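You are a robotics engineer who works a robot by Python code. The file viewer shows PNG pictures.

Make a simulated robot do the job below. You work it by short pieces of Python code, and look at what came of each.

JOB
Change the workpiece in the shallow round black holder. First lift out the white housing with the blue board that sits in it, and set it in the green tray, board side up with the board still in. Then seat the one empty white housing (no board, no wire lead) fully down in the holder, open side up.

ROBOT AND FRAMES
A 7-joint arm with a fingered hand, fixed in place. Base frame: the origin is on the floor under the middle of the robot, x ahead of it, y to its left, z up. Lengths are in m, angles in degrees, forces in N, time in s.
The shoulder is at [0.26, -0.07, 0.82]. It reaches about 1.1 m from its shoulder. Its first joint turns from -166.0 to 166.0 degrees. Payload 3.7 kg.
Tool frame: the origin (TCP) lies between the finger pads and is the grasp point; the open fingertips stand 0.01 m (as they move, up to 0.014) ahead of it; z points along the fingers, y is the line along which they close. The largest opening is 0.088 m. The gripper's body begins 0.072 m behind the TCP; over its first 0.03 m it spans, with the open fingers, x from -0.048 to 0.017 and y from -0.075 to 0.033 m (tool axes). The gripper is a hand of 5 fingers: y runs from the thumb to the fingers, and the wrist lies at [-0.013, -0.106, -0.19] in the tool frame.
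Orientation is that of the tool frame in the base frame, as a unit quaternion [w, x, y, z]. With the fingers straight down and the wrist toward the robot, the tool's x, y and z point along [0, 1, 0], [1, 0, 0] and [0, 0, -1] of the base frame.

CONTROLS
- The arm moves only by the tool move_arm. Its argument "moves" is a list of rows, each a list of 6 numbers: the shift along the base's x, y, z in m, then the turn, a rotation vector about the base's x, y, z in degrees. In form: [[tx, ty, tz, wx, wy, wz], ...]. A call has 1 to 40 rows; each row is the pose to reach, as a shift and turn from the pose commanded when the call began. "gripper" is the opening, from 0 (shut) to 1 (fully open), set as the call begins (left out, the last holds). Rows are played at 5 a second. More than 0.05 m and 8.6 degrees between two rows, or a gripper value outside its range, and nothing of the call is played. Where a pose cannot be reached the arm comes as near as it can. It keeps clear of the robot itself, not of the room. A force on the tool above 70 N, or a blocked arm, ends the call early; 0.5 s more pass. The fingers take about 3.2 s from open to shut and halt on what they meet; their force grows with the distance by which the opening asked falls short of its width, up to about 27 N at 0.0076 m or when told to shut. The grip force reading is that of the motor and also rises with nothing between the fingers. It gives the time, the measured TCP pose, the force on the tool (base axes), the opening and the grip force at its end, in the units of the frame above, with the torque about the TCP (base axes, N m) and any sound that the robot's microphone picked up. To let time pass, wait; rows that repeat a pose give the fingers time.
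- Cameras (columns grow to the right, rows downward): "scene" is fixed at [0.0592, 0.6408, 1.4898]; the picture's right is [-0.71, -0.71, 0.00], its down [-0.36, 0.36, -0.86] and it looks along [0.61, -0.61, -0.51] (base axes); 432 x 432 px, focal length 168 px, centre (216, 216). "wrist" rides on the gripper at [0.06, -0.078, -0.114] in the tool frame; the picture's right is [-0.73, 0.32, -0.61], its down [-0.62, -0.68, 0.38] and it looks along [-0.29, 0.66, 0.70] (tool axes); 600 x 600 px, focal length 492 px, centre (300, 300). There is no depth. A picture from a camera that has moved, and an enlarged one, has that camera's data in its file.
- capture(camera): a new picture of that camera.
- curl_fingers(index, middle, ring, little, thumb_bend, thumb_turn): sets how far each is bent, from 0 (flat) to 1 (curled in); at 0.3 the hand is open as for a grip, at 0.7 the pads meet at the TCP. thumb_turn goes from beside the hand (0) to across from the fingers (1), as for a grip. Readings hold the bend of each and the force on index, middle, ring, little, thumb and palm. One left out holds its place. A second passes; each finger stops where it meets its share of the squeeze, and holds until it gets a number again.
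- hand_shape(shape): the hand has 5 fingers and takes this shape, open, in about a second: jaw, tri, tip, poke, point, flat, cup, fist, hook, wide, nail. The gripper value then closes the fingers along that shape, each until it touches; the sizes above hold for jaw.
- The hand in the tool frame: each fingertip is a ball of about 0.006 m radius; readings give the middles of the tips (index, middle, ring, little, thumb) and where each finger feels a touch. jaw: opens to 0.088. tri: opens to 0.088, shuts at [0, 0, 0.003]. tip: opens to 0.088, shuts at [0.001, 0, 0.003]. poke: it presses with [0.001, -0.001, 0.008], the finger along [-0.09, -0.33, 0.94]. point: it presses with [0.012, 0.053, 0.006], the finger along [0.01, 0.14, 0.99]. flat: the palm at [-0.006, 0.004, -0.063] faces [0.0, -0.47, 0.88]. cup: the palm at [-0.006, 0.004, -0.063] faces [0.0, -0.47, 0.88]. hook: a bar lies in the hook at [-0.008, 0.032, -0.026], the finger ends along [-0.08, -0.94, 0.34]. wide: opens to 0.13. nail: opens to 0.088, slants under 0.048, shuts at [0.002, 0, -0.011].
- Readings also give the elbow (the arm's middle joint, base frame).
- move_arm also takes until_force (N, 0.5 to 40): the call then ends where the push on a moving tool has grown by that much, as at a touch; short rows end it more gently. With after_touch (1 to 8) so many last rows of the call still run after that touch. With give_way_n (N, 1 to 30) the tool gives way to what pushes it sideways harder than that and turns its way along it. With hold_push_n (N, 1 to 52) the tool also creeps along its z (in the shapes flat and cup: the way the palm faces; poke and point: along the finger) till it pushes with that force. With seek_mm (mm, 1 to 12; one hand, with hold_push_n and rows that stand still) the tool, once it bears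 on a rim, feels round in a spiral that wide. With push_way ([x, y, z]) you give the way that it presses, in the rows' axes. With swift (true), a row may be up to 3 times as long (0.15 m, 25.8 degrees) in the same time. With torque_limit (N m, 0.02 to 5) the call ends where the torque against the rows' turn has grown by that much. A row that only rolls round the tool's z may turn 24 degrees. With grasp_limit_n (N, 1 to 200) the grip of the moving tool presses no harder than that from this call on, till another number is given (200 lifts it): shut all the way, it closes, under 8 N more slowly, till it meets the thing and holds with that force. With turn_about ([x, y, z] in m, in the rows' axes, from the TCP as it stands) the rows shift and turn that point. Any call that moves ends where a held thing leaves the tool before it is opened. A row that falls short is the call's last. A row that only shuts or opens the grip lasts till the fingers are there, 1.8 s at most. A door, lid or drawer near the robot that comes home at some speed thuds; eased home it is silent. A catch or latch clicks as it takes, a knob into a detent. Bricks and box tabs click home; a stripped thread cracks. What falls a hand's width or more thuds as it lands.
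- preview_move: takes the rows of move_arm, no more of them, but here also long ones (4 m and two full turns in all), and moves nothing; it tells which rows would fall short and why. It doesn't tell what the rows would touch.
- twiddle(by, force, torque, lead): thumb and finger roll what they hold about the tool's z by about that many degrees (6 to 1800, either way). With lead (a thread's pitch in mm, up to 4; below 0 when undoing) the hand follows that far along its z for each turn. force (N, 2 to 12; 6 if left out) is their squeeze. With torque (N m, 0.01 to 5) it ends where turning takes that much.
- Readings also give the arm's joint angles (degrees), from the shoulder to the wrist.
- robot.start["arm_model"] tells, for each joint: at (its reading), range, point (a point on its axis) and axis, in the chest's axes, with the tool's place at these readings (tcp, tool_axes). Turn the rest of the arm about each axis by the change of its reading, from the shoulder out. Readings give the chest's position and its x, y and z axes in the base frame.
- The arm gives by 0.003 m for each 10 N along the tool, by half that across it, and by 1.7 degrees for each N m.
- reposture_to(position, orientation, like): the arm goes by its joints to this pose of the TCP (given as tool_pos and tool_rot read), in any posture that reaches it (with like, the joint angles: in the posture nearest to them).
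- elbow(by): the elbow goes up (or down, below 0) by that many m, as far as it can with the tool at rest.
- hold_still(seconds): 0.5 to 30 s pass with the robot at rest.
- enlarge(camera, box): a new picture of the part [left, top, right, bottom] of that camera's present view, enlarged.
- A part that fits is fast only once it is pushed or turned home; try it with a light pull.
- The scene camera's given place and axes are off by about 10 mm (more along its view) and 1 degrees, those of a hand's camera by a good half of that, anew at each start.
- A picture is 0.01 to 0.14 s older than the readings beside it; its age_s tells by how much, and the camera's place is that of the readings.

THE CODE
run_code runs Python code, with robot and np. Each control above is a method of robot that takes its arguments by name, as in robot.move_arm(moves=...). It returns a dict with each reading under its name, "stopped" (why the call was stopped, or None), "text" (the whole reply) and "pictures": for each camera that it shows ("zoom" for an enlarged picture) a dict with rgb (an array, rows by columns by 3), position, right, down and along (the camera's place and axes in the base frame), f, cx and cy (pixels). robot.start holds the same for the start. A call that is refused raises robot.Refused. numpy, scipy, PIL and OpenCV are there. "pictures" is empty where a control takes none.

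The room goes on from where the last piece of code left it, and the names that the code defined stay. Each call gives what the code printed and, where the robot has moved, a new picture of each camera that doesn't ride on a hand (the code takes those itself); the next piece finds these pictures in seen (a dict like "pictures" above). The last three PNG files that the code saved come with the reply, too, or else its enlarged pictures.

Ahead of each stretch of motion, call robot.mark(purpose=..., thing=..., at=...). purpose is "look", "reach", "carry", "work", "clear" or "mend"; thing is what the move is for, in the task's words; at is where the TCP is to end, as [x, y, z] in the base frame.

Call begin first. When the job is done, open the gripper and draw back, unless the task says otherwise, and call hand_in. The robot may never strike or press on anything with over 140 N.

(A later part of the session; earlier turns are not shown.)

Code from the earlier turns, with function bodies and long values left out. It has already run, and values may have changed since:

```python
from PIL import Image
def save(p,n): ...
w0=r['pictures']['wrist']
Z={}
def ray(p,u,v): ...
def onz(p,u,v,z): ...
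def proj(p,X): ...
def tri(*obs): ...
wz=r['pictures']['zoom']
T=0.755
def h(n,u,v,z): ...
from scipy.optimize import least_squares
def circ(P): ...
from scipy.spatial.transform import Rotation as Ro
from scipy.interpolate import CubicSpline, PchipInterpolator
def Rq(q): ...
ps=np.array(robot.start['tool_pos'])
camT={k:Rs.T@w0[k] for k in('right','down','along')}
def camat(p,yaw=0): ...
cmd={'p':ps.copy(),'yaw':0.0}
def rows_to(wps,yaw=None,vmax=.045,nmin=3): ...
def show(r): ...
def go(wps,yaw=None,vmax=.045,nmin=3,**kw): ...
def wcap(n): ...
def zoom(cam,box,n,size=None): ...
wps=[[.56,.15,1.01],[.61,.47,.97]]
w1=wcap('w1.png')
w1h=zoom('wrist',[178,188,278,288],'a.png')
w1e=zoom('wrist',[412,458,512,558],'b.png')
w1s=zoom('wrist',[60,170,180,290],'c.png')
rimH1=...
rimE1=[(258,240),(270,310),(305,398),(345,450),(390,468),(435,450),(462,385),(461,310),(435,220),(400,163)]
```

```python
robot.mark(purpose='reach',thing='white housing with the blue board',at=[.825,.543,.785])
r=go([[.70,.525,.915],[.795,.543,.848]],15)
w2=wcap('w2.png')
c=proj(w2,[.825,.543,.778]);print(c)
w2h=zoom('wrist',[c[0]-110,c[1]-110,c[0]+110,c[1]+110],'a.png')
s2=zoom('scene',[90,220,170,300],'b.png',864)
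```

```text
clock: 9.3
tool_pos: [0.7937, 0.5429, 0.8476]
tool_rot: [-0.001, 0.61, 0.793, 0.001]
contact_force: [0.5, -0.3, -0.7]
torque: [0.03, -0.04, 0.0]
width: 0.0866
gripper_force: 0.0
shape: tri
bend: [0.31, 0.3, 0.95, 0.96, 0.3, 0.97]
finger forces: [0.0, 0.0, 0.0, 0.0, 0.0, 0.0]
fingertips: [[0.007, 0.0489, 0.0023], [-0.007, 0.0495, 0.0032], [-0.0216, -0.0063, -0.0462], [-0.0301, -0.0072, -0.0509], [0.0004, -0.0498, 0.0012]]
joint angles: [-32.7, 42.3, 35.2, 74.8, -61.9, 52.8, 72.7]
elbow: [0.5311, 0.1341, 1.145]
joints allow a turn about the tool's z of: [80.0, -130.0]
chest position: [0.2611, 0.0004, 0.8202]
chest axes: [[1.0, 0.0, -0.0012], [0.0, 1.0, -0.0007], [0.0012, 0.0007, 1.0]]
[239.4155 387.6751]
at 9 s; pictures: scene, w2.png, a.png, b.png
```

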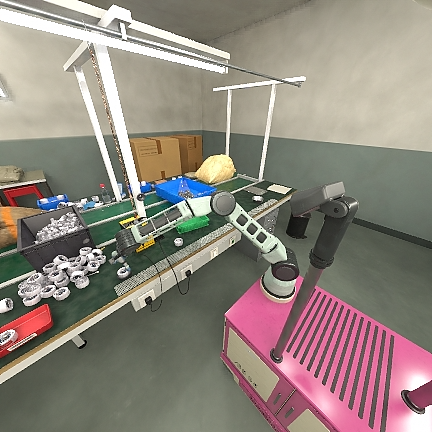

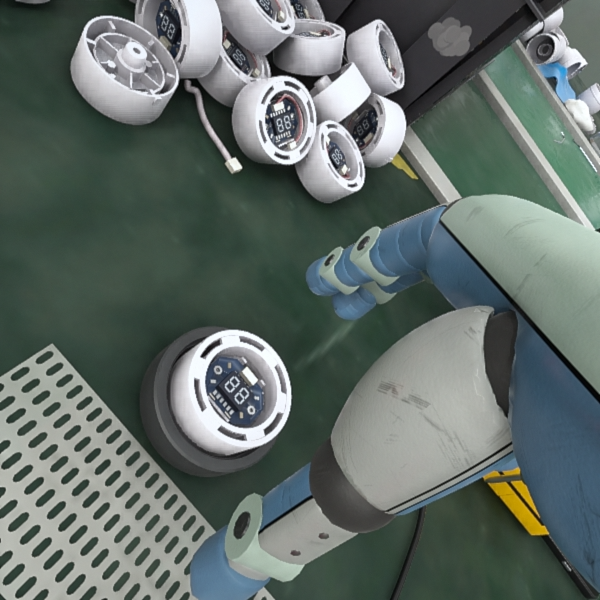

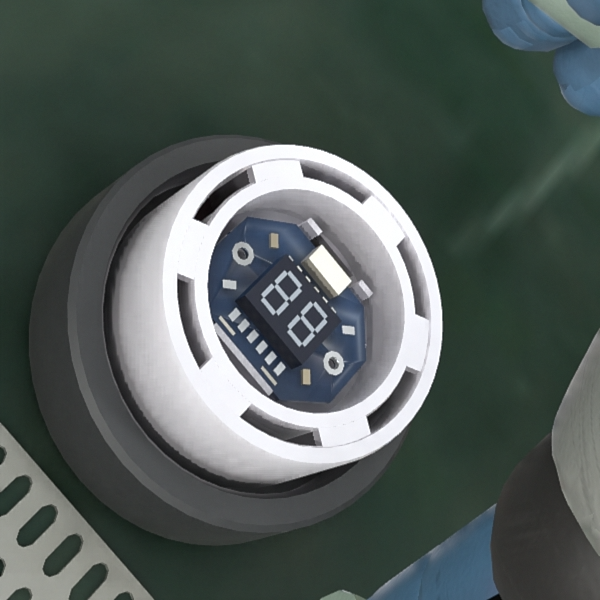

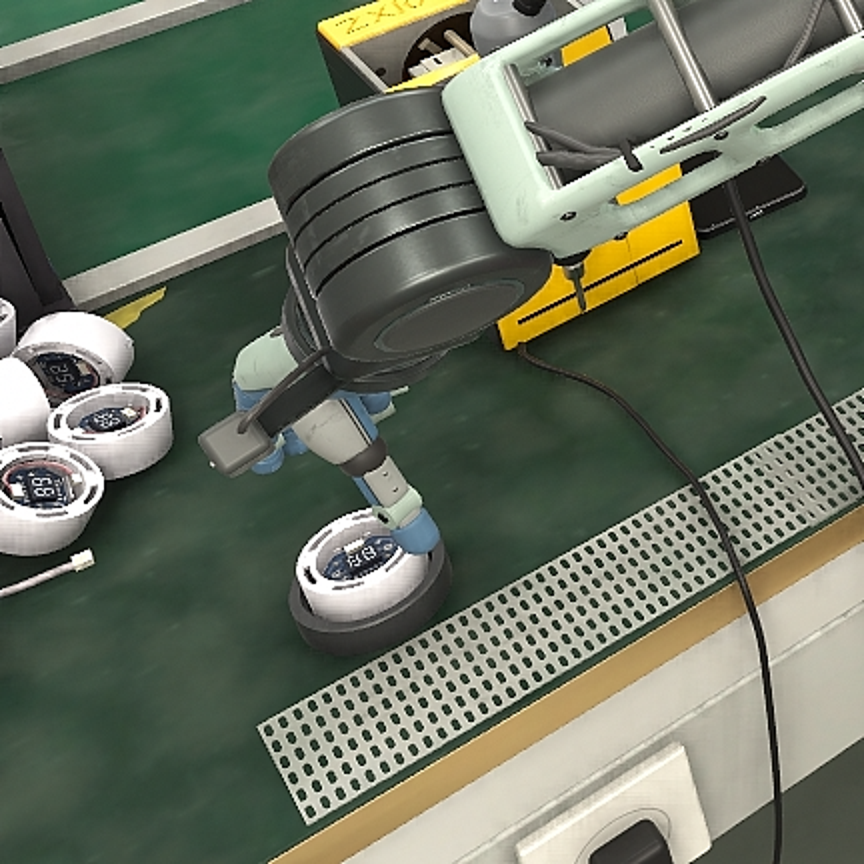

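```python
SC=np.array(Z['mid']['position'])
def corr(p,ds,dw):
    d=ds if np.allclose(p['position'],SC,atol=1e-3) else dw
    C=np.stack([p['right'],p['down'],p['along']],1);C2=C@Ro.from_rotvec(d[3:]).as_matrix()
    q={k:p[k] for k in('f','cx','cy')};q.update(position=p['position']+C@d[:3],right=C2[:,0],down=C2[:,1],along=C2[:,2]);return q
r2=r;p2=np.array(r2['tool_pos']);R2=Rq(r2['tool_rot'])
print('tips in wrist',proj(w2,p2+np.array(r2['fingertips'])@R2.T).round())
print('tips in scene',2*proj(s2,p2+np.array(r2['fingertips'])@R2.T).round())
def ring(c,n=90):
    a=np.linspace(0,2*np.pi,n,endpoint=False);return np.stack([c[0]+c[3]*np.cos(a),c[1]+c[3]*np.sin(a),np.full(n,c[2])],1)
rimH2=[(163,270),(170,215),(195,175),(235,151),(285,144),(340,158),(390,195),(427,255),(442,330),(430,395),(395,440),(340,463),(280,456),(225,418),(180,345)]
rimHs=[(u/2,v/2) for u,v in[(276,452),(300,390),(380,331),(460,311),(520,322),(547,365),(525,425),(450,481),(350,507),(295,493)]]
rimEs=[(u/2,v/2) for u,v in[(345,415),(370,368),(450,340),(520,355),(545,392),(520,440),(430,464),(365,448)]]
PTS=[([(Z['holder'],94,399),(w1s,428,157),(w2,52,344)],.001),
([(Z['mid'],92.5,398),(w1s,101,315)],.001),
([(Z['empty'],236,118.5),(w1e,567,189)],.001),
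([(Z['tray'],360,247),(wz,230,258)],.002),
([(Z['tray'],286.5,126.5),(wz,455,140)],None),
([(Z['tray'],363.5,204),(wz,273,195)],None),
([(Z['pile2'],285.5,221),(w1,235,124),(w2,233,165)],None),
([(w1h,298,190),(w2h,243,254),(Z['holder'],182,229.5)],None),
([(w1h,400,320),(w2h,334,363),(Z['holder'],239,199.5)],None),
([(Z['tray'],194,134),(w0,273,42)],None),
([(Z['tray'],419.5,29),(w0,441,207)],None),
([(Z['pile2'],217.5,36),(w1,374,46),(w2,450,38)],None),
]
CIR={'H':[(w1h,rimH1),(w2h,rimH2),(Z['holder'],rimHs)],'E':[(w1e,rimE1),(Z['empty'],rimEs)]}
KN=[(s2,420/2,535/2,p2+R2@np.array(r2['fingertips'][4]),.003),(s2,268/2,460/2,p2+R2@np.array(r2['fingertips'][0]),.003)]
EXTRA=lambda x:[]
def BA():
    x0=np.r_[np.zeros(12),.755,.026,.825,.543,.785,.835,.2,.78,np.concatenate([tri(*o)[0] for o,_ in PTS])]
    def res(x):
        ds,dw,Tz,rad=x[:6],x[6:12],x[12],x[13];out=[*(ds/[.007,.007,.012,.012,.012,.012]),*(dw/[.004,.004,.006,.007,.007,.007])]
        for i,(obs,dz) in enumerate(PTS):
            X=x[20+3*i:23+3*i]
            for p,u,v in obs:
                q=corr(p,ds,dw);D=np.linalg.norm(X-q['position']);out+=list((proj(q,X)-[u,v])/p['f']/np.hypot(.002,.0004/D))
            if dz is not None: out.append((X[2]-Tz-dz)/.001)
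        for k,c in(('H',x[14:17]),('E',x[17:20])):
            for p,uv in CIR[k]:
                q=corr(p,ds,dw);D=np.linalg.norm(c-q['position'])
                out+=[(np.linalg.norm(onz(q,u,v,c[2])[:2]-c[:2])-rad)/(.0004+.002*D) for u,v in uv]
        for p,u,v,X,s in KN: out+=list((proj(corr(p,ds,dw),X)-[u,v])/p['f']/s)
        return np.array(out+EXTRA(x))
    s=least_squares(res,x0,x_scale=.01);sd=np.sqrt(np.diag(np.linalg.inv(s.jac.T@s.jac)))
    for n,sl in(('ds',slice(0,6)),('dw',slice(6,12)),('T,r',slice(12,14)),('H',slice(14,17)),('E',slice(17,20))):print(n,s.x[sl],sd[sl])
    print('rms',np.sqrt((s.fun**2).mean()),np.abs(s.fun).max());return s.x
X=BA()
print(tri((w1h,298,190),(w2h,243,254)),tri((w1h,400,320),(w2h,334,363)),tri((w1s,428,157),(w2,52,344)))
import cv2
def over(p,curves,n,pts=()):
    im=np.ascontiguousarray(p['rgb']).copy();q=corr(p,X[:6],X[6:12])
    for c in curves:
        for u,v in proj(q,c): cv2.circle(im,(int(round(u)),int(round(v))),1,(255,0,0),-1)
    for P,rr in pts:
        u,v=proj(q,P);cv2.circle(im,(int(u),int(v)),int(rr*p['f']/((P-q['position'])@q['along'])),(255,255,0),1)
    Image.fromarray(im).save(n)
over(w2h,[ring([*X[14:17],X[13]])],'a.png')
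over(w2,[ring([*X[14:17],X[13]])],'b.png',[(p2+R2@np.array(t),.006) for t in r2['fingertips']])
```

```text
tips in wrist [[326. 274.]
 [351. 298.]
 [477. 417.]
 [517. 437.]
 [225. 567.]]
tips in scene [[306. 470.]
 [334. 452.]
 [408. 400.]
 [422. 380.]
 [454. 542.]]
ds [ 0.0001  0.0022  0.0221  0.0003 -0.0004 -0.0191] [0.0051 0.005  0.0047 0.004  0.0046 0.0037]
dw [ 0.0005 -0.0029 -0.0028 -0.0063 -0.0035 -0.0041] [0.0018 0.0018 0.0054 0.0026 0.0019 0.0026]
T,r [0.7516 0.0262] [0.0045 0.0002]
H [0.8246 0.5442 0.7824] [0.0044 0.0016 0.0043]
E [0.8396 0.198  0.7783] [0.0062 0.0042 0.0061]
rms 0.4191497390480959 1.8419266207686038
(array([0.8229, 0.5548, 0.7779]), [np.float64(0.0005032223893971035), np.float64(0.000503222389397079)]) (array([0.8238, 0.5314, 0.7765]), [np.float64(0.0005521737556004437), np.float64(0.0005521737556003413)]) (array([0.7862, 0.6068, 0.7533]), [np.float64(0.0001762363594240237), np.float64(0.0001762363594240565)])
at 9 s; pictures: a.png, b.png
```

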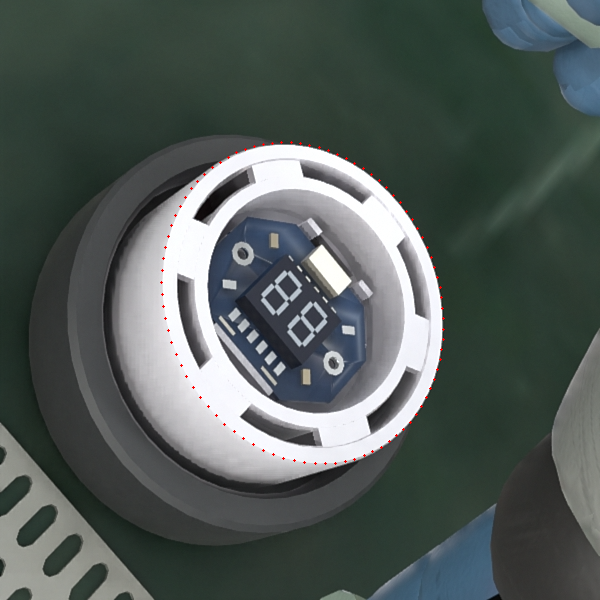

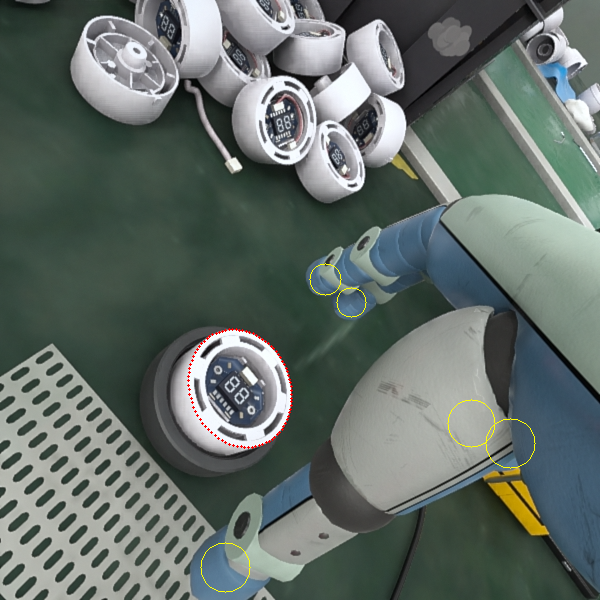

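```python
def fitrz(p,uv,c,z0,r0,fixz=None):
    q=corr(p,X[:6],X[6:12])
    s=least_squares(lambda a:[np.linalg.norm(onz(q,u,v,a[0])[:2]-c[:2])-a[1] for u,v in uv],[z0,r0]);return s.x,np.abs(s.fun).max()
H=X[14:17]
a=fitrz(w2h,[(79,290),(92,370),(130,440),(190,490),(260,511),(330,498),(100,215),(150,160),(220,136)],H,.77,.034);print(a)
b=fitrz(w2h,[(104,300),(112,350),(140,415),(190,468),(260,493),(310,487),(115,238),(150,190),(200,166)],H,.77,.03);print(b)
c=fitrz(w2h,[(29,340),(45,430),(100,505),(200,545),(290,525),(45,262)],H,.75,.035);print(c)
over(w2h,[ring([*H[:2],*k[0]]) for k in(a,b,c)],'a.png')
th=zoom('wrist',[170,460,310,600],'b.png')
fi=zoom('wrist',[290,210,410,330],'c.png')
```

```text
(array([0.768 , 0.0322]), np.float64(0.0010757542309781827))
(array([0.7677, 0.0286]), np.float64(0.0007533156945336641))
(array([0.7492, 0.0341]), np.float64(0.0004417117973286311))
at 9 s; pictures: a.png, b.png, c.png
```

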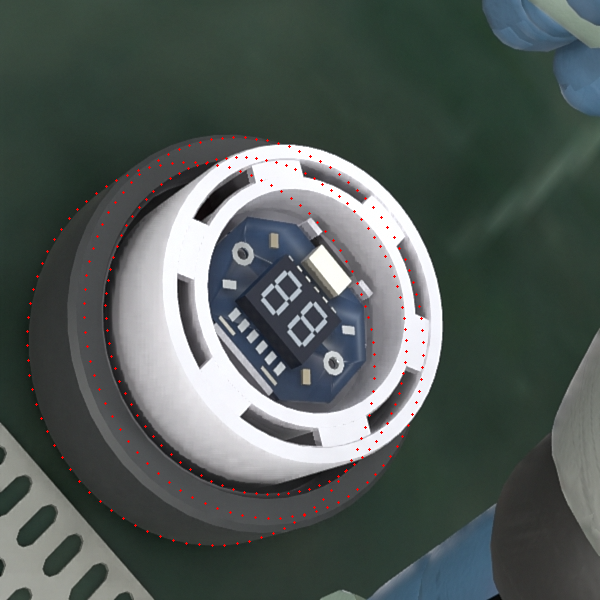

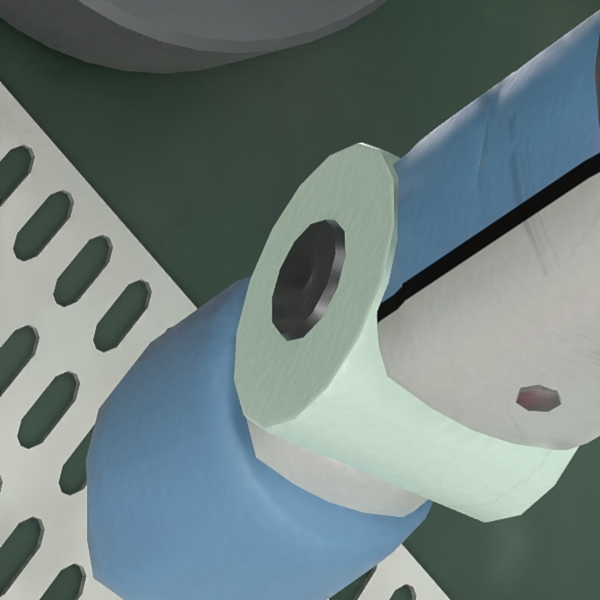

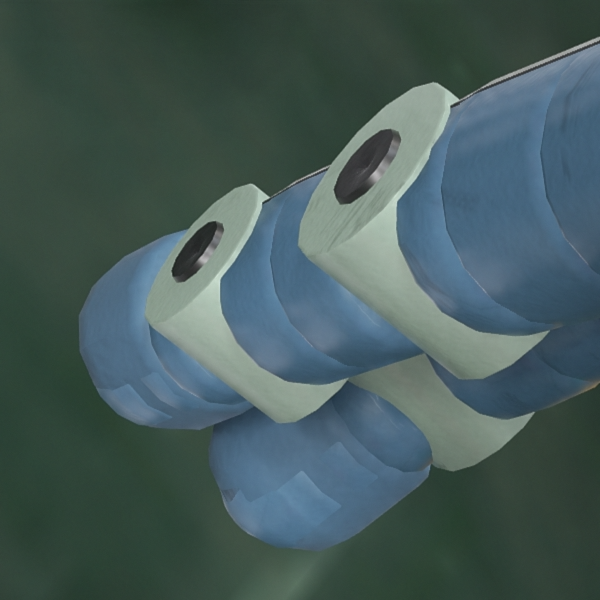

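```python
robot.mark(purpose='reach',thing='white housing with the blue board',at=[.826,.544,.783])
r3=go([[.820,.544,.826],[.8265,.544,.803]],15,vmax=.02,nmin=5,gripper=.75)
w3=wcap('w3.png');p3=np.array(r3['tool_pos']);R3=Rq(r3['tool_rot'])
c=proj(w3,[.825,.544,.776]);print(c)
w3h=zoom('wrist',[c[0]-130,c[1]-130,c[0]+130,c[1]+130],'a.png')
s3=zoom('scene',[100,245,140,285],'c.png',864)
over(w3,[ring([*X[14:17],X[13]])],'b.png',[(p3+R3@np.array(t),.006) for t in r3['fingertips']])
```

```text
clock: 10.8
tool_pos: [0.8233, 0.5431, 0.8022]
tool_rot: [-0.001, 0.61, 0.793, 0.001]
contact_force: [-0.8, -0.4, 0.0]
torque: [0.0, 0.04, 0.0]
width: 0.0675
gripper_force: 0.2
shape: tri
bend: [0.4, 0.4, 0.95, 0.96, 0.39, 0.99]
finger forces: [0.1, 0.0, 0.0, 0.0, 0.0, 0.0]
fingertips: [[0.0071, 0.0379, 0.0029], [-0.0067, 0.0393, 0.0031], [-0.0216, -0.0063, -0.0462], [-0.0307, -0.0066, -0.0517], [-0.0001, -0.0388, 0.0033]]
joint angles: [-32.7, 46.2, 32.8, 73.3, -63.6, 49.4, 73.0]
elbow: [0.5505, 0.1443, 1.1158]
joints allow a turn about the tool's z of: [80.0, -130.0]
chest position: [0.2611, 0.0004, 0.8201]
chest axes: [[1.0, 0.0, -0.0012], [0.0, 1.0, -0.0007], [0.0012, 0.0007, 1.0]]
[249.2219 407.4739]
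at 11 s; pictures: scene, a.png, c.png, b.png
```

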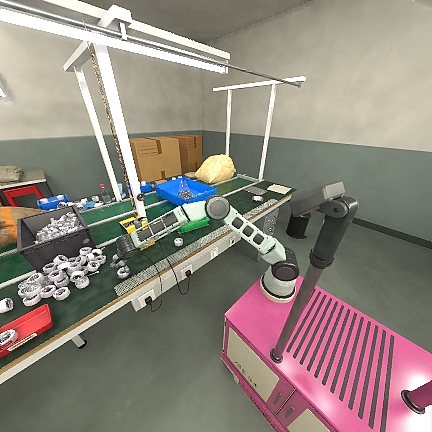

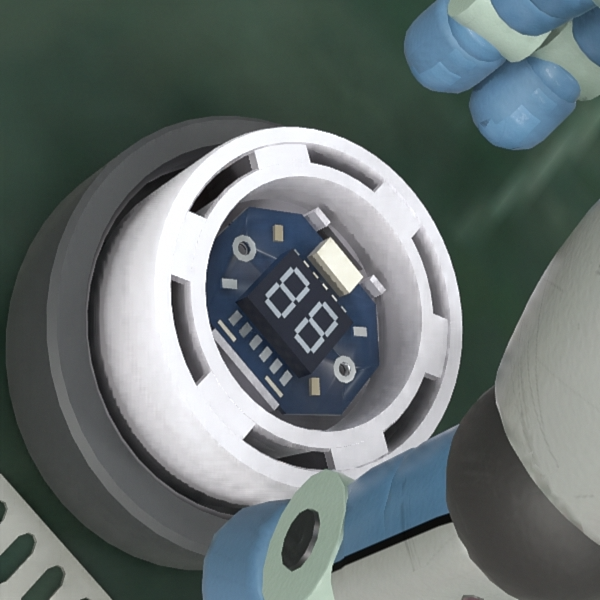

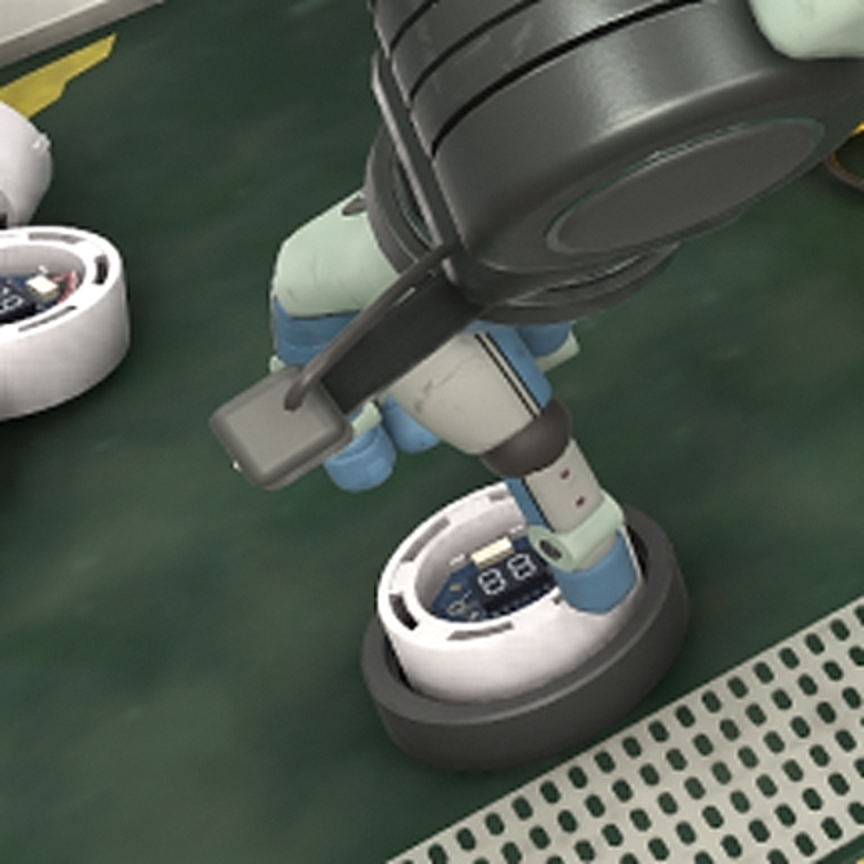

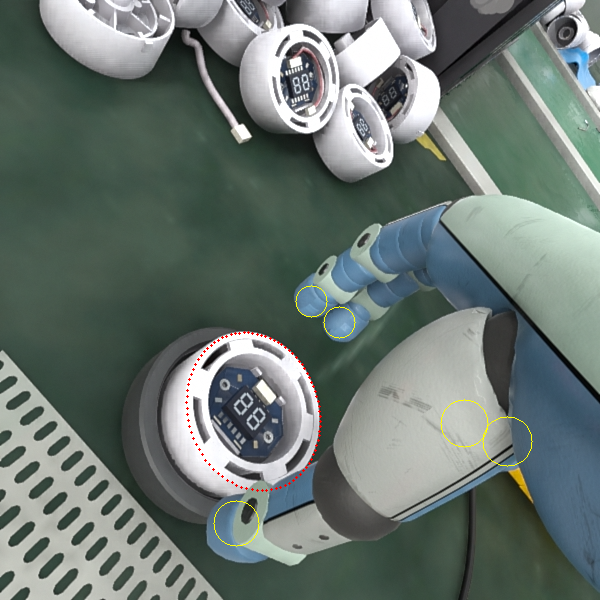

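```python
rimH3=[(155,280),(163,215),(190,167),(235,136),(290,126),(350,145),(405,188),(447,255),(462,330),(452,400),(425,445),(330,476),(270,466),(210,422),(170,355)]
CIR['H'].append((w3h,rimH3))
PTS[6][0].append((w3,240,133));PTS[7][0].append((w3h,244,248));PTS[8][0].append((w3h,344,369))
ft=p3+np.array(r3['fingertips'])@R3.T
KN+=[(s3,360/2,458/2,ft[0],.002),(s3,598/2,578/2,ft[4],.002),(w3h,446,52,ft[0],.006),(w3h,513,108,ft[1],.006),(w3,237,530,ft[4],.015)]
X=BA()
over(w3h,[ring([*X[14:17],X[13]])],'a.png',[(t,.006) for t in ft])
```

```text
ds [-0.0013  0.0031  0.0241 -0.0002 -0.0003 -0.0194] [0.0049 0.0048 0.0038 0.0036 0.0043 0.0036]
dw [ 0.0002 -0.0027 -0.0001 -0.0058 -0.0045 -0.0036] [0.0007 0.0007 0.0031 0.002  0.0015 0.0025]
T,r [0.7493 0.0262] [0.003  0.0002]
H [0.8271 0.5444 0.7792] [0.0023 0.0008 0.0025]
E [0.8416 0.198  0.7754] [0.0046 0.0038 0.0046]
rms 0.5114367126617744 2.012302008555467
at 11 s; pictures: a.png
```

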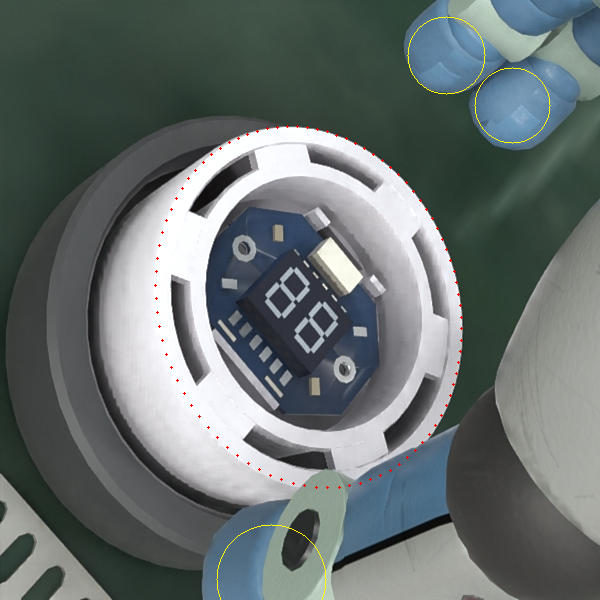

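```python
rr=robot.capture(camera='wrist');print(rr['text'], rr['pictures']['wrist']['position']-R3@camT['position'], w3['position']-R3@camT['position'])
robot.mark(purpose='reach',thing='white housing with the blue board',at=[.827,.5444,.777])
r4=go([[.829,.545,.790],[.829,.545,.7775]],15,vmax=.006,until_force=3)
w4=wcap('w4.png');p4=np.array(r4['tool_pos']);R4=Rq(r4['tool_rot'])
c=proj(w4,[.827,.544,.772]);print(c)
w4h=zoom('wrist',[c[0]-150,c[1]-150,c[0]+150,c[1]+150],'a.png')
s4=zoom('scene',[104,250,144,290],'c.png',864)
over(w4h,[ring([*X[14:17],X[13]])],'b.png',[(p4+R4@np.array(t),.006) for t in r4['fingertips']])
```

```text
taken [0.8244 0.5421 0.8034] [0.8244 0.5421 0.8034]
clock: 12.4
tool_pos: [0.8271, 0.5428, 0.7779]
tool_rot: [-0.001, 0.61, 0.793, 0.001]
contact_force: [0.3, 1.1, -0.3]
torque: [0.0, -0.02, -0.03]
width: 0.0675
gripper_force: 0.0
shape: tri
bend: [0.4, 0.4, 0.95, 0.96, 0.39, 0.99]
finger forces: [0.0, 0.0, 0.1, 0.0, 0.2, 0.0]
fingertips: [[0.0071, 0.0379, 0.0029], [-0.0067, 0.0393, 0.0031], [-0.0216, -0.0063, -0.0462], [-0.0307, -0.0066, -0.0517], [-0.0001, -0.0388, 0.0033]]
joint angles: [-33.3, 47.7, 31.3, 73.8, -64.9, 47.5, 74.8]
elbow: [0.5564, 0.1516, 1.1081]
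joints allow a turn about the tool's z of: [80.0, -130.0]
chest position: [0.2611, 0.0004, 0.8201]
chest axes: [[1.0, 0.0, -0.0012], [0.0, 1.0, -0.0007], [0.0012, 0.0007, 1.0]]
[286.3563 401.6132]
at 12 s; pictures: scene, a.png, c.png, b.png
```

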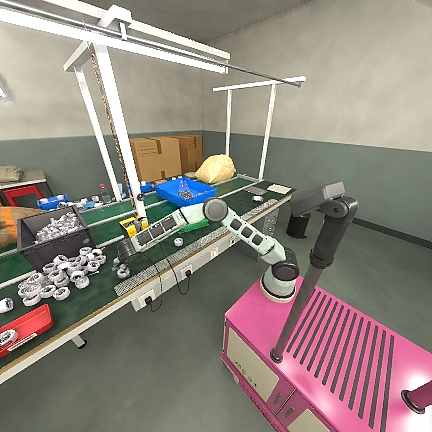

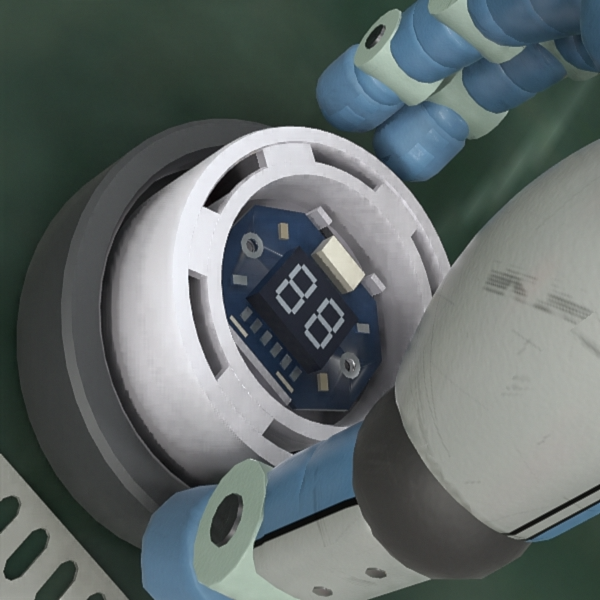

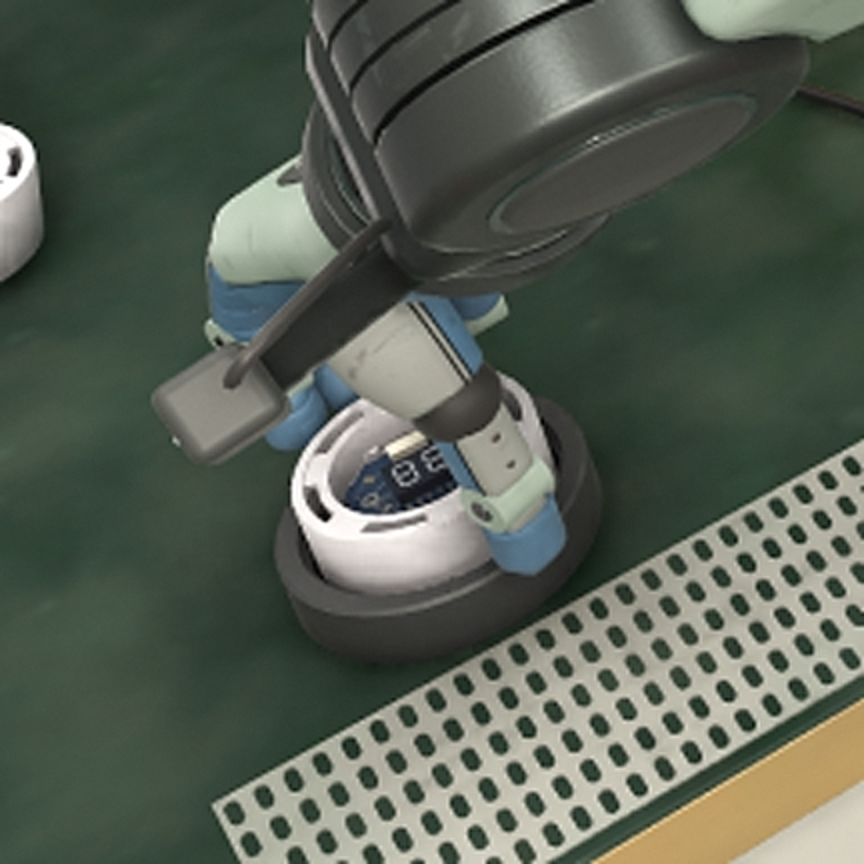

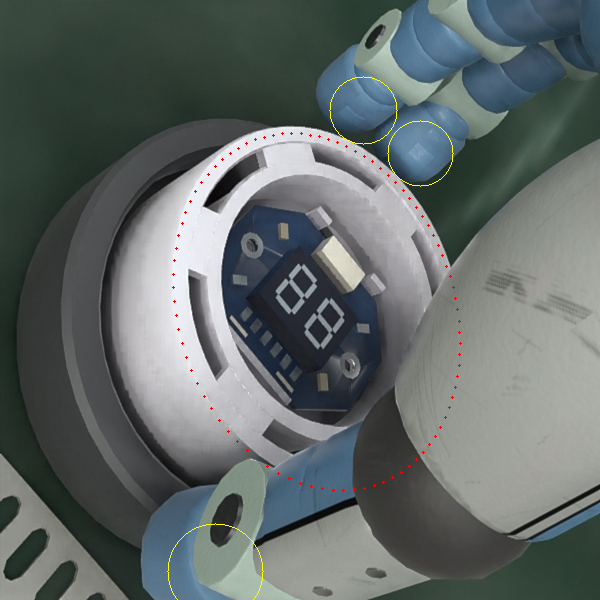

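```python
q3=corr(w3,X[:6],X[6:12])
CT={k:R3.T@q3[k] for k in('right','down','along')};CT['position']=R3.T@(q3['position']-p3)
def tcam(p): return dict(CT,f=p['f'],cx=p['cx'],cy=p['cy'])
def fit_tool(p,uv,rad,z0=0.):
    q=tcam(p);m=np.mean([onz(q,u,v,z0) for u,v in uv],0)
    s=least_squares(lambda a:[np.linalg.norm(onz(q,u,v,a[2])[:2]-a[:2])-rad for u,v in uv],m);return s.x,np.abs(s.fun).max()
rimH4=[(174,275),(180,215),(203,168),(240,138),(290,126),(345,139),(395,172),(430,215),(450,260),(188,355),(220,415),(260,455)]
e=fit_tool(w4h,rimH4,X[13]);print(e,p4+R4@e[0])
d=R4@e[0];d[2]=-.0015;d[:2]=np.clip(d[:2],-.002,.002);print(d)
robot.mark(purpose='reach',thing='white housing with the blue board',at=(p4+d).tolist())
r5=robot.move_arm(moves=[[*d,0,0,0]]*6,gripper=0,grasp_limit_n=12);cmd['p']=cmd['p']+d;print(r5['text'])
p5=np.array(r5['tool_pos']);R5=Rq(r5['tool_rot'])
BOX=[136,251,436,551]
w5h=zoom('wrist',BOX,'a.png')
s5=zoom('scene',[104,250,144,290],'c.png',864)
```

```text
(array([ 0.0006, -0.0012, -0.0044]), np.float64(0.0003969842545037995)) [0.8258 0.5431 0.7823]
[-0.0013  0.0003 -0.0015]
clock: 14.1
tool_pos: [0.8253, 0.5461, 0.7773]
tool_rot: [-0.001, 0.61, 0.793, 0.001]
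contact_force: [-2.6, 0.5, 2.7]
mean force: [-0.51, -0.4, 2.29]
torque: [0.03, -0.15, -0.01]
width: 0.0505
gripper_force: 12.2
shape: tri
bend: [0.48, 0.47, 0.96, 0.97, 0.47, 1.0]
finger forces: [3.3, 5.0, 0.0, 0.0, 7.7, 0.1]
fingertips: [[0.0065, 0.0298, 0.0034], [-0.0073, 0.031, 0.0031], [-0.0211, -0.0058, -0.0479], [-0.0294, -0.0069, -0.0534], [0.0006, -0.0324, 0.0038]]
touch: [[0.0064, 0.0282, 0.0071], [-0.006, 0.0308, 0.009], -, -, [-0.004, -0.0335, 0.0072]]
joint angles: [-33.5, 47.7, 31.2, 73.8, -64.9, 47.5, 75.0]
elbow: [0.5551, 0.1551, 1.1087]
joints allow a turn about the tool's z of: [80.0, -130.0]
chest position: [0.261, 0.0003, 0.8202]
chest axes: [[1.0, 0.0, -0.0011], [0.0, 1.0, -0.0006], [0.0011, 0.0006, 1.0]]
at 14 s; pictures: scene, a.png, c.png
```

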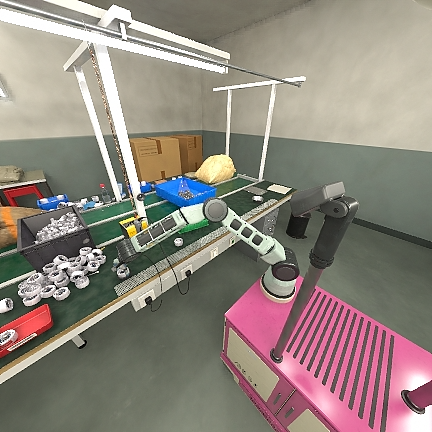

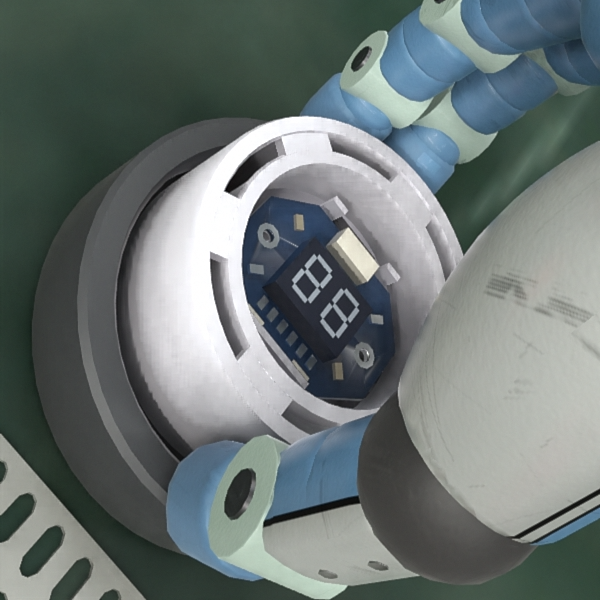

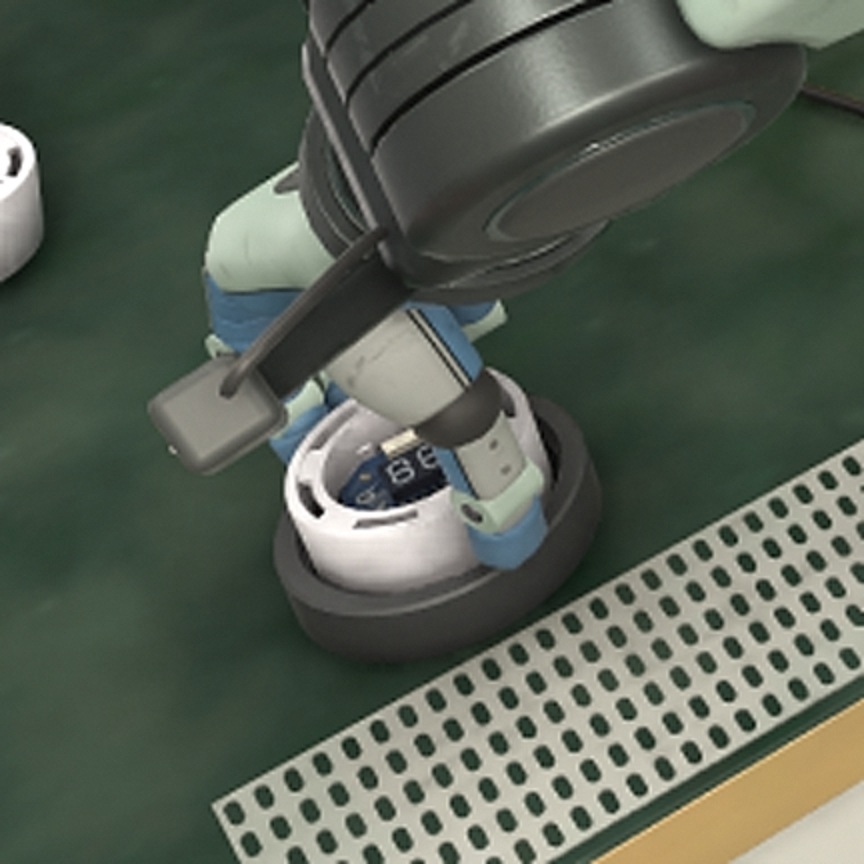

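```python
robot.mark(purpose='carry',thing='white housing with the blue board',at=[.975,0,.785])
c0=cmd['p'].copy();CG=c0.copy()
rows=[[0,0,z,0,0,0] for z in(.003,.008,.015,.024,.035)]+[[-.004,0,.048,0,0,0],[-.013,0,.061,0,0,0],[-.025,0,.071,0,0,0]]
r6=robot.move_arm(moves=rows);cmd['p']=c0+rows[-1][:3];print(r6['text'])
p6=np.array(r6['tool_pos']);R6=Rq(r6['tool_rot'])
w6=wcap('w6.png')
w6h=zoom('wrist',BOX,'a.png')
s6=zoom('scene',[106,254,142,290],'c.png',864)
```

```text
clock: 16.1
tool_pos: [0.7997, 0.5468, 0.8477]
tool_rot: [-0.001, 0.61, 0.793, 0.001]
contact_force: [0.0, -0.1, 0.9]
torque: [0.0, -0.01, 0.01]
width: 0.0461
gripper_force: 11.3
shape: tri
bend: [0.49, 0.49, 1.0, 1.0, 0.49, 1.0]
finger forces: [6.4, 5.2, 0.1, 0.1, 12.0, 0.1]
fingertips: [[0.0077, 0.0288, 0.0032], [-0.0066, 0.0292, 0.0031], [-0.021, -0.0059, -0.0553], [-0.031, -0.0054, -0.0592], [-0.0006, -0.0304, 0.0028]]
touch: [[0.0064, 0.0266, 0.0034], [-0.0052, 0.0262, 0.0028], -, -, [-0.0005, -0.0254, 0.0024]]
joint angles: [-33.1, 42.9, 34.5, 73.3, -61.3, 52.8, 71.6]
elbow: [0.5339, 0.1366, 1.1406]
joints allow a turn about the tool's z of: [80.0, -130.0]
chest position: [0.2611, 0.0003, 0.8202]
chest axes: [[1.0, 0.0, -0.0012], [0.0, 1.0, -0.0007], [0.0012, 0.0007, 1.0]]
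at 16 s; pictures: scene, w6.png, a.png, c.png
```

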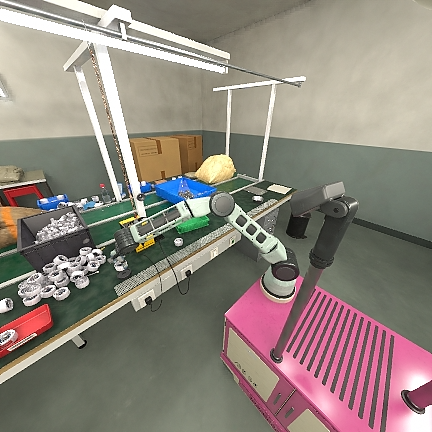

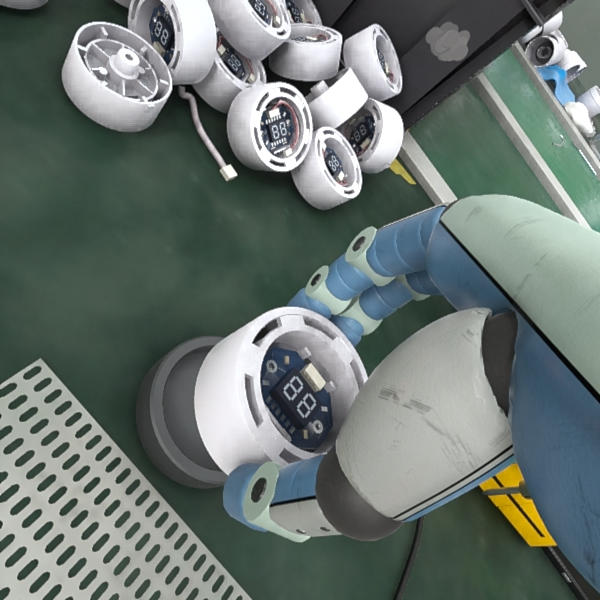

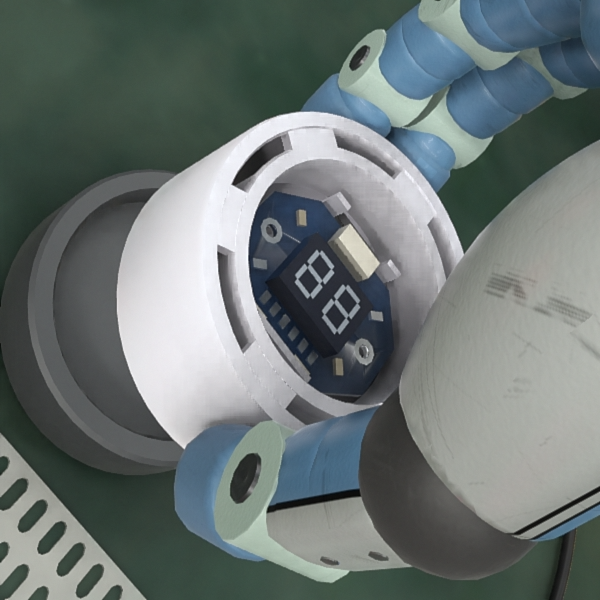

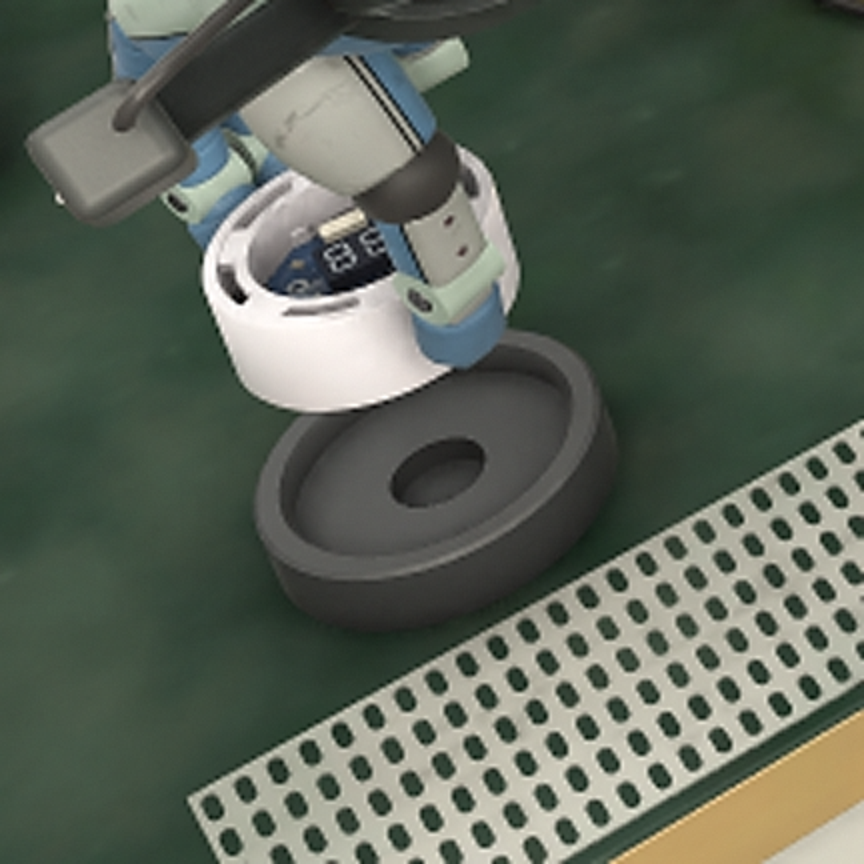

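```python
C=lambda p:corr(p,X[:6],X[6:12])
print('tip',tri((C(Z['mid']),385/2,421/2),(C(w1),385,306),(C(w2),483,477),(C(w6),481,493)))
print('loop',tri((C(Z['mid']),695/2,780/2),(C(w1),165,570)))
for u,v in[(400,175),(460,240),(500,370),(560,500),(630,630),(665,740)]:
    o,d=ray(C(Z['mid']),u/2,v/2)
    print((u,v),[( (o+d*(y-o[1])/d[1]).round(3).tolist(),proj(C(w1),o+d*(y-o[1])/d[1]).round().tolist()) for y in(.32,.35,.38)])
TR=np.array([onz(C(Z['tray']),u/2,v/2,.806) for u,v in[(727,408),(573,253),(117,368),(233,548)]]);print(TR,TR.mean(0))
def cylpts(a,rad,hh,n=360):
    R=Ro.from_rotvec([a[3],a[4],0]).as_matrix();t=np.linspace(0,2*np.pi,n,endpoint=False)
    return a[:3]+np.stack([rad*np.cos(t),rad*np.sin(t),np.full(n,hh)],1)@R.T
def fit_cyl(p,top,bot,rad,hh=None,q=None):
    q=q or tcam(p)
    def res(a):
        n=Ro.from_rotvec([a[3],a[4],0]).as_matrix()[:,2];out=[]
        for uv,k in((top,0),(bot,a[5])):
            c=a[:3]+n*k
            for u,v in uv:
                o,d=ray(q,u,v);P=o+d*((c-o)@n)/(d@n);out.append(np.linalg.norm(P-c)-rad)
        out.append((a[5]-(hh or .025))*(1 if hh else .01));return out
    s=least_squares(res,[0,0,-.005,0,0,.025]);return s.x,np.abs(s.fun).max()
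top6=[(203,250),(208,195),(228,150),(265,120),(310,111),(360,124),(405,158),(440,205),(460,250),(215,325),(245,385),(275,418)]
bot6=[(117,295),(122,250),(138,210),(165,182),(125,350),(148,405),(180,444)]
a6,e=fit_cyl(w6h,top6,bot6,.026);print(a6,np.degrees(a6[3:5]),e)
def overt(p,curves,n):
    im=np.ascontiguousarray(p['rgb']).copy()
    for c in curves:
        for u,v in proj(tcam(p),c): cv2.circle(im,(int(round(u)),int(round(v))),1,(255,0,0),-1)
    Image.fromarray(im).save(n)
overt(w6h,[cylpts(a6,.026,0,90),cylpts(a6,.026,a6[5],90)],'a.png')
w6k=zoom('wrist',[120,320,300,500],'b.png')
```

```text
tip (array([0.9209, 0.3934, 0.7759]), [np.float64(0.001369813766769492), np.float64(0.0024153717418555877), np.float64(0.0011945064157797022), np.float64(0.002176623539241568)])
loop (array([0.6832, 0.3023, 0.4861]), [np.float64(0.0026614534389704427), np.float64(0.002661453438970519)])
(400, 175) [([0.977, 0.32, 0.944], [592.0, 271.0]), ([0.889, 0.35, 0.996], [633.0, 263.0]), ([0.801, 0.38, 1.047], [709.0, 250.0])]
(460, 240) [([0.885, 0.32, 0.929], [563.0, 332.0]), ([0.806, 0.35, 0.982], [605.0, 335.0]), ([0.727, 0.38, 1.035], [689.0, 343.0])]
(500, 370) [([0.861, 0.32, 0.822], [444.0, 386.0]), ([0.784, 0.35, 0.886], [459.0, 398.0]), ([0.708, 0.38, 0.949], [488.0, 421.0])]
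(560, 500) [([0.796, 0.32, 0.733], [347.0, 453.0]), ([0.726, 0.35, 0.806], [346.0, 476.0]), ([0.656, 0.38, 0.878], [344.0, 517.0])]
(630, 630) [([0.714, 0.32, 0.658], [254.0, 530.0]), ([0.652, 0.35, 0.738], [238.0, 565.0]), ([0.59, 0.38, 0.817], [208.0, 630.0])]
(665, 740) [([0.685, 0.32, 0.557], [185.0, 558.0]), ([0.625, 0.35, 0.646], [160.0, 594.0]), ([0.566, 0.38, 0.735], [117.0, 657.0])]
[[ 0.8603 -0.0904  0.806 ]
 [ 1.0253 -0.134   0.806 ]
 [ 1.0849  0.0981  0.806 ]
 [ 0.9216  0.1416  0.806 ]] [0.973  0.0038 0.806 ]
[-0.0003  0.0026 -0.0056  0.0372  0.0329  0.0224] [2.1323 1.8859] 0.0002384876509488043
at 16 s; pictures: a.png, b.png
```

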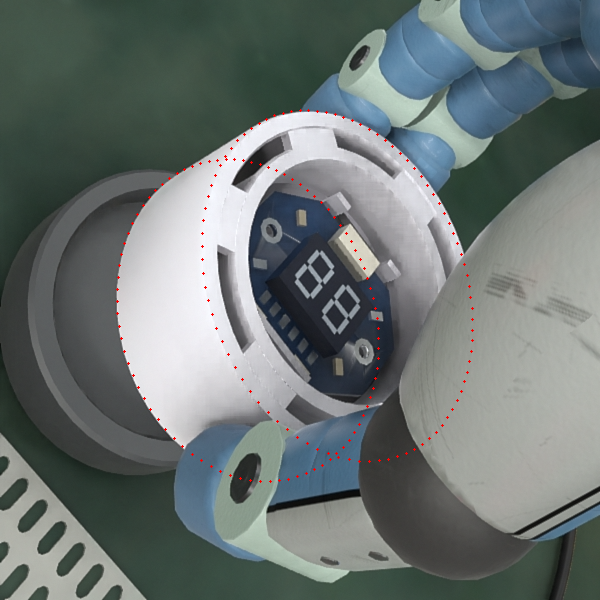

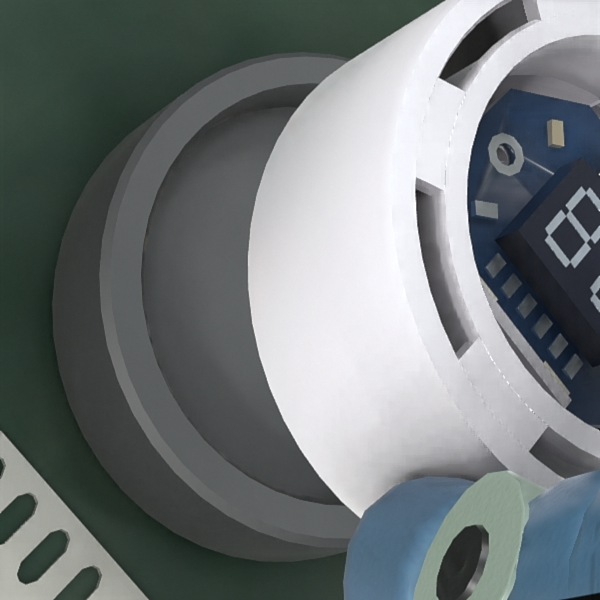

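```python
wps=[[.70,.53,.89],[.625,.42,.915],[.635,.26,.92],[.75,.105,.915],[.91,.02,.885],[.968,.004,.84],[.972,.004,.79]]
rows=rows_to(wps,-15);print(len(rows));pv=robot.preview_move(moves=rows);print(pv['text'])
assert 'every row' in pv['text']
robot.mark(purpose='carry',thing='white housing with the blue board',at=[.972,.004,.773])
r7=go(wps,-15)
w7=wcap('w7.png')
s7=zoom('scene',[164,194,218,248],'c.png',864)
s7k=zoom('scene',[106,254,142,290],'b.png',864)
```

```text
28
every row is in reach
fingertips at the last pose, as now bent (base frame): [[1.001, 0.005, 0.787], [0.997, -0.01, 0.787], [0.961, -0.014, 0.845], [0.958, -0.024, 0.849], [0.942, 0.013, 0.787]]
clock: 22.6
tool_pos: [0.9733, 0.0043, 0.791]
tool_rot: [0.001, 0.793, 0.61, -0.001]
contact_force: [0.8, -0.2, 0.0]
torque: [0.02, 0.0, 0.03]
width: 0.0461
gripper_force: 11.8
shape: tri
bend: [0.49, 0.48, 1.0, 1.0, 0.49, 1.0]
finger forces: [6.5, 5.4, 0.1, 0.0, 11.7, 0.0]
fingertips: [[0.007, 0.0293, 0.0034], [-0.0068, 0.0299, 0.0039], [-0.021, -0.0043, -0.0551], [-0.031, -0.0054, -0.0592], [-0.0013, -0.0299, 0.0019]]
touch: [[0.0062, 0.0251, 0.0024], [-0.0054, 0.0262, 0.0028], -, -, [-0.0006, -0.0257, 0.0032]]
joint angles: [-5.2, 29.1, 4.4, 99.4, -44.9, 22.8, 60.7]
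elbow: [0.5232, -0.0431, 1.2104]
joints allow a turn about the tool's z of: [160.0, -210.0]
chest position: [0.2612, -0.0003, 0.8201]
chest axes: [[1.0, 0.0, -0.0013], [0.0, 1.0, 0.0002], [0.0013, -0.0002, 1.0]]
at 23 s; pictures: scene, w7.png, c.png, b.png
```

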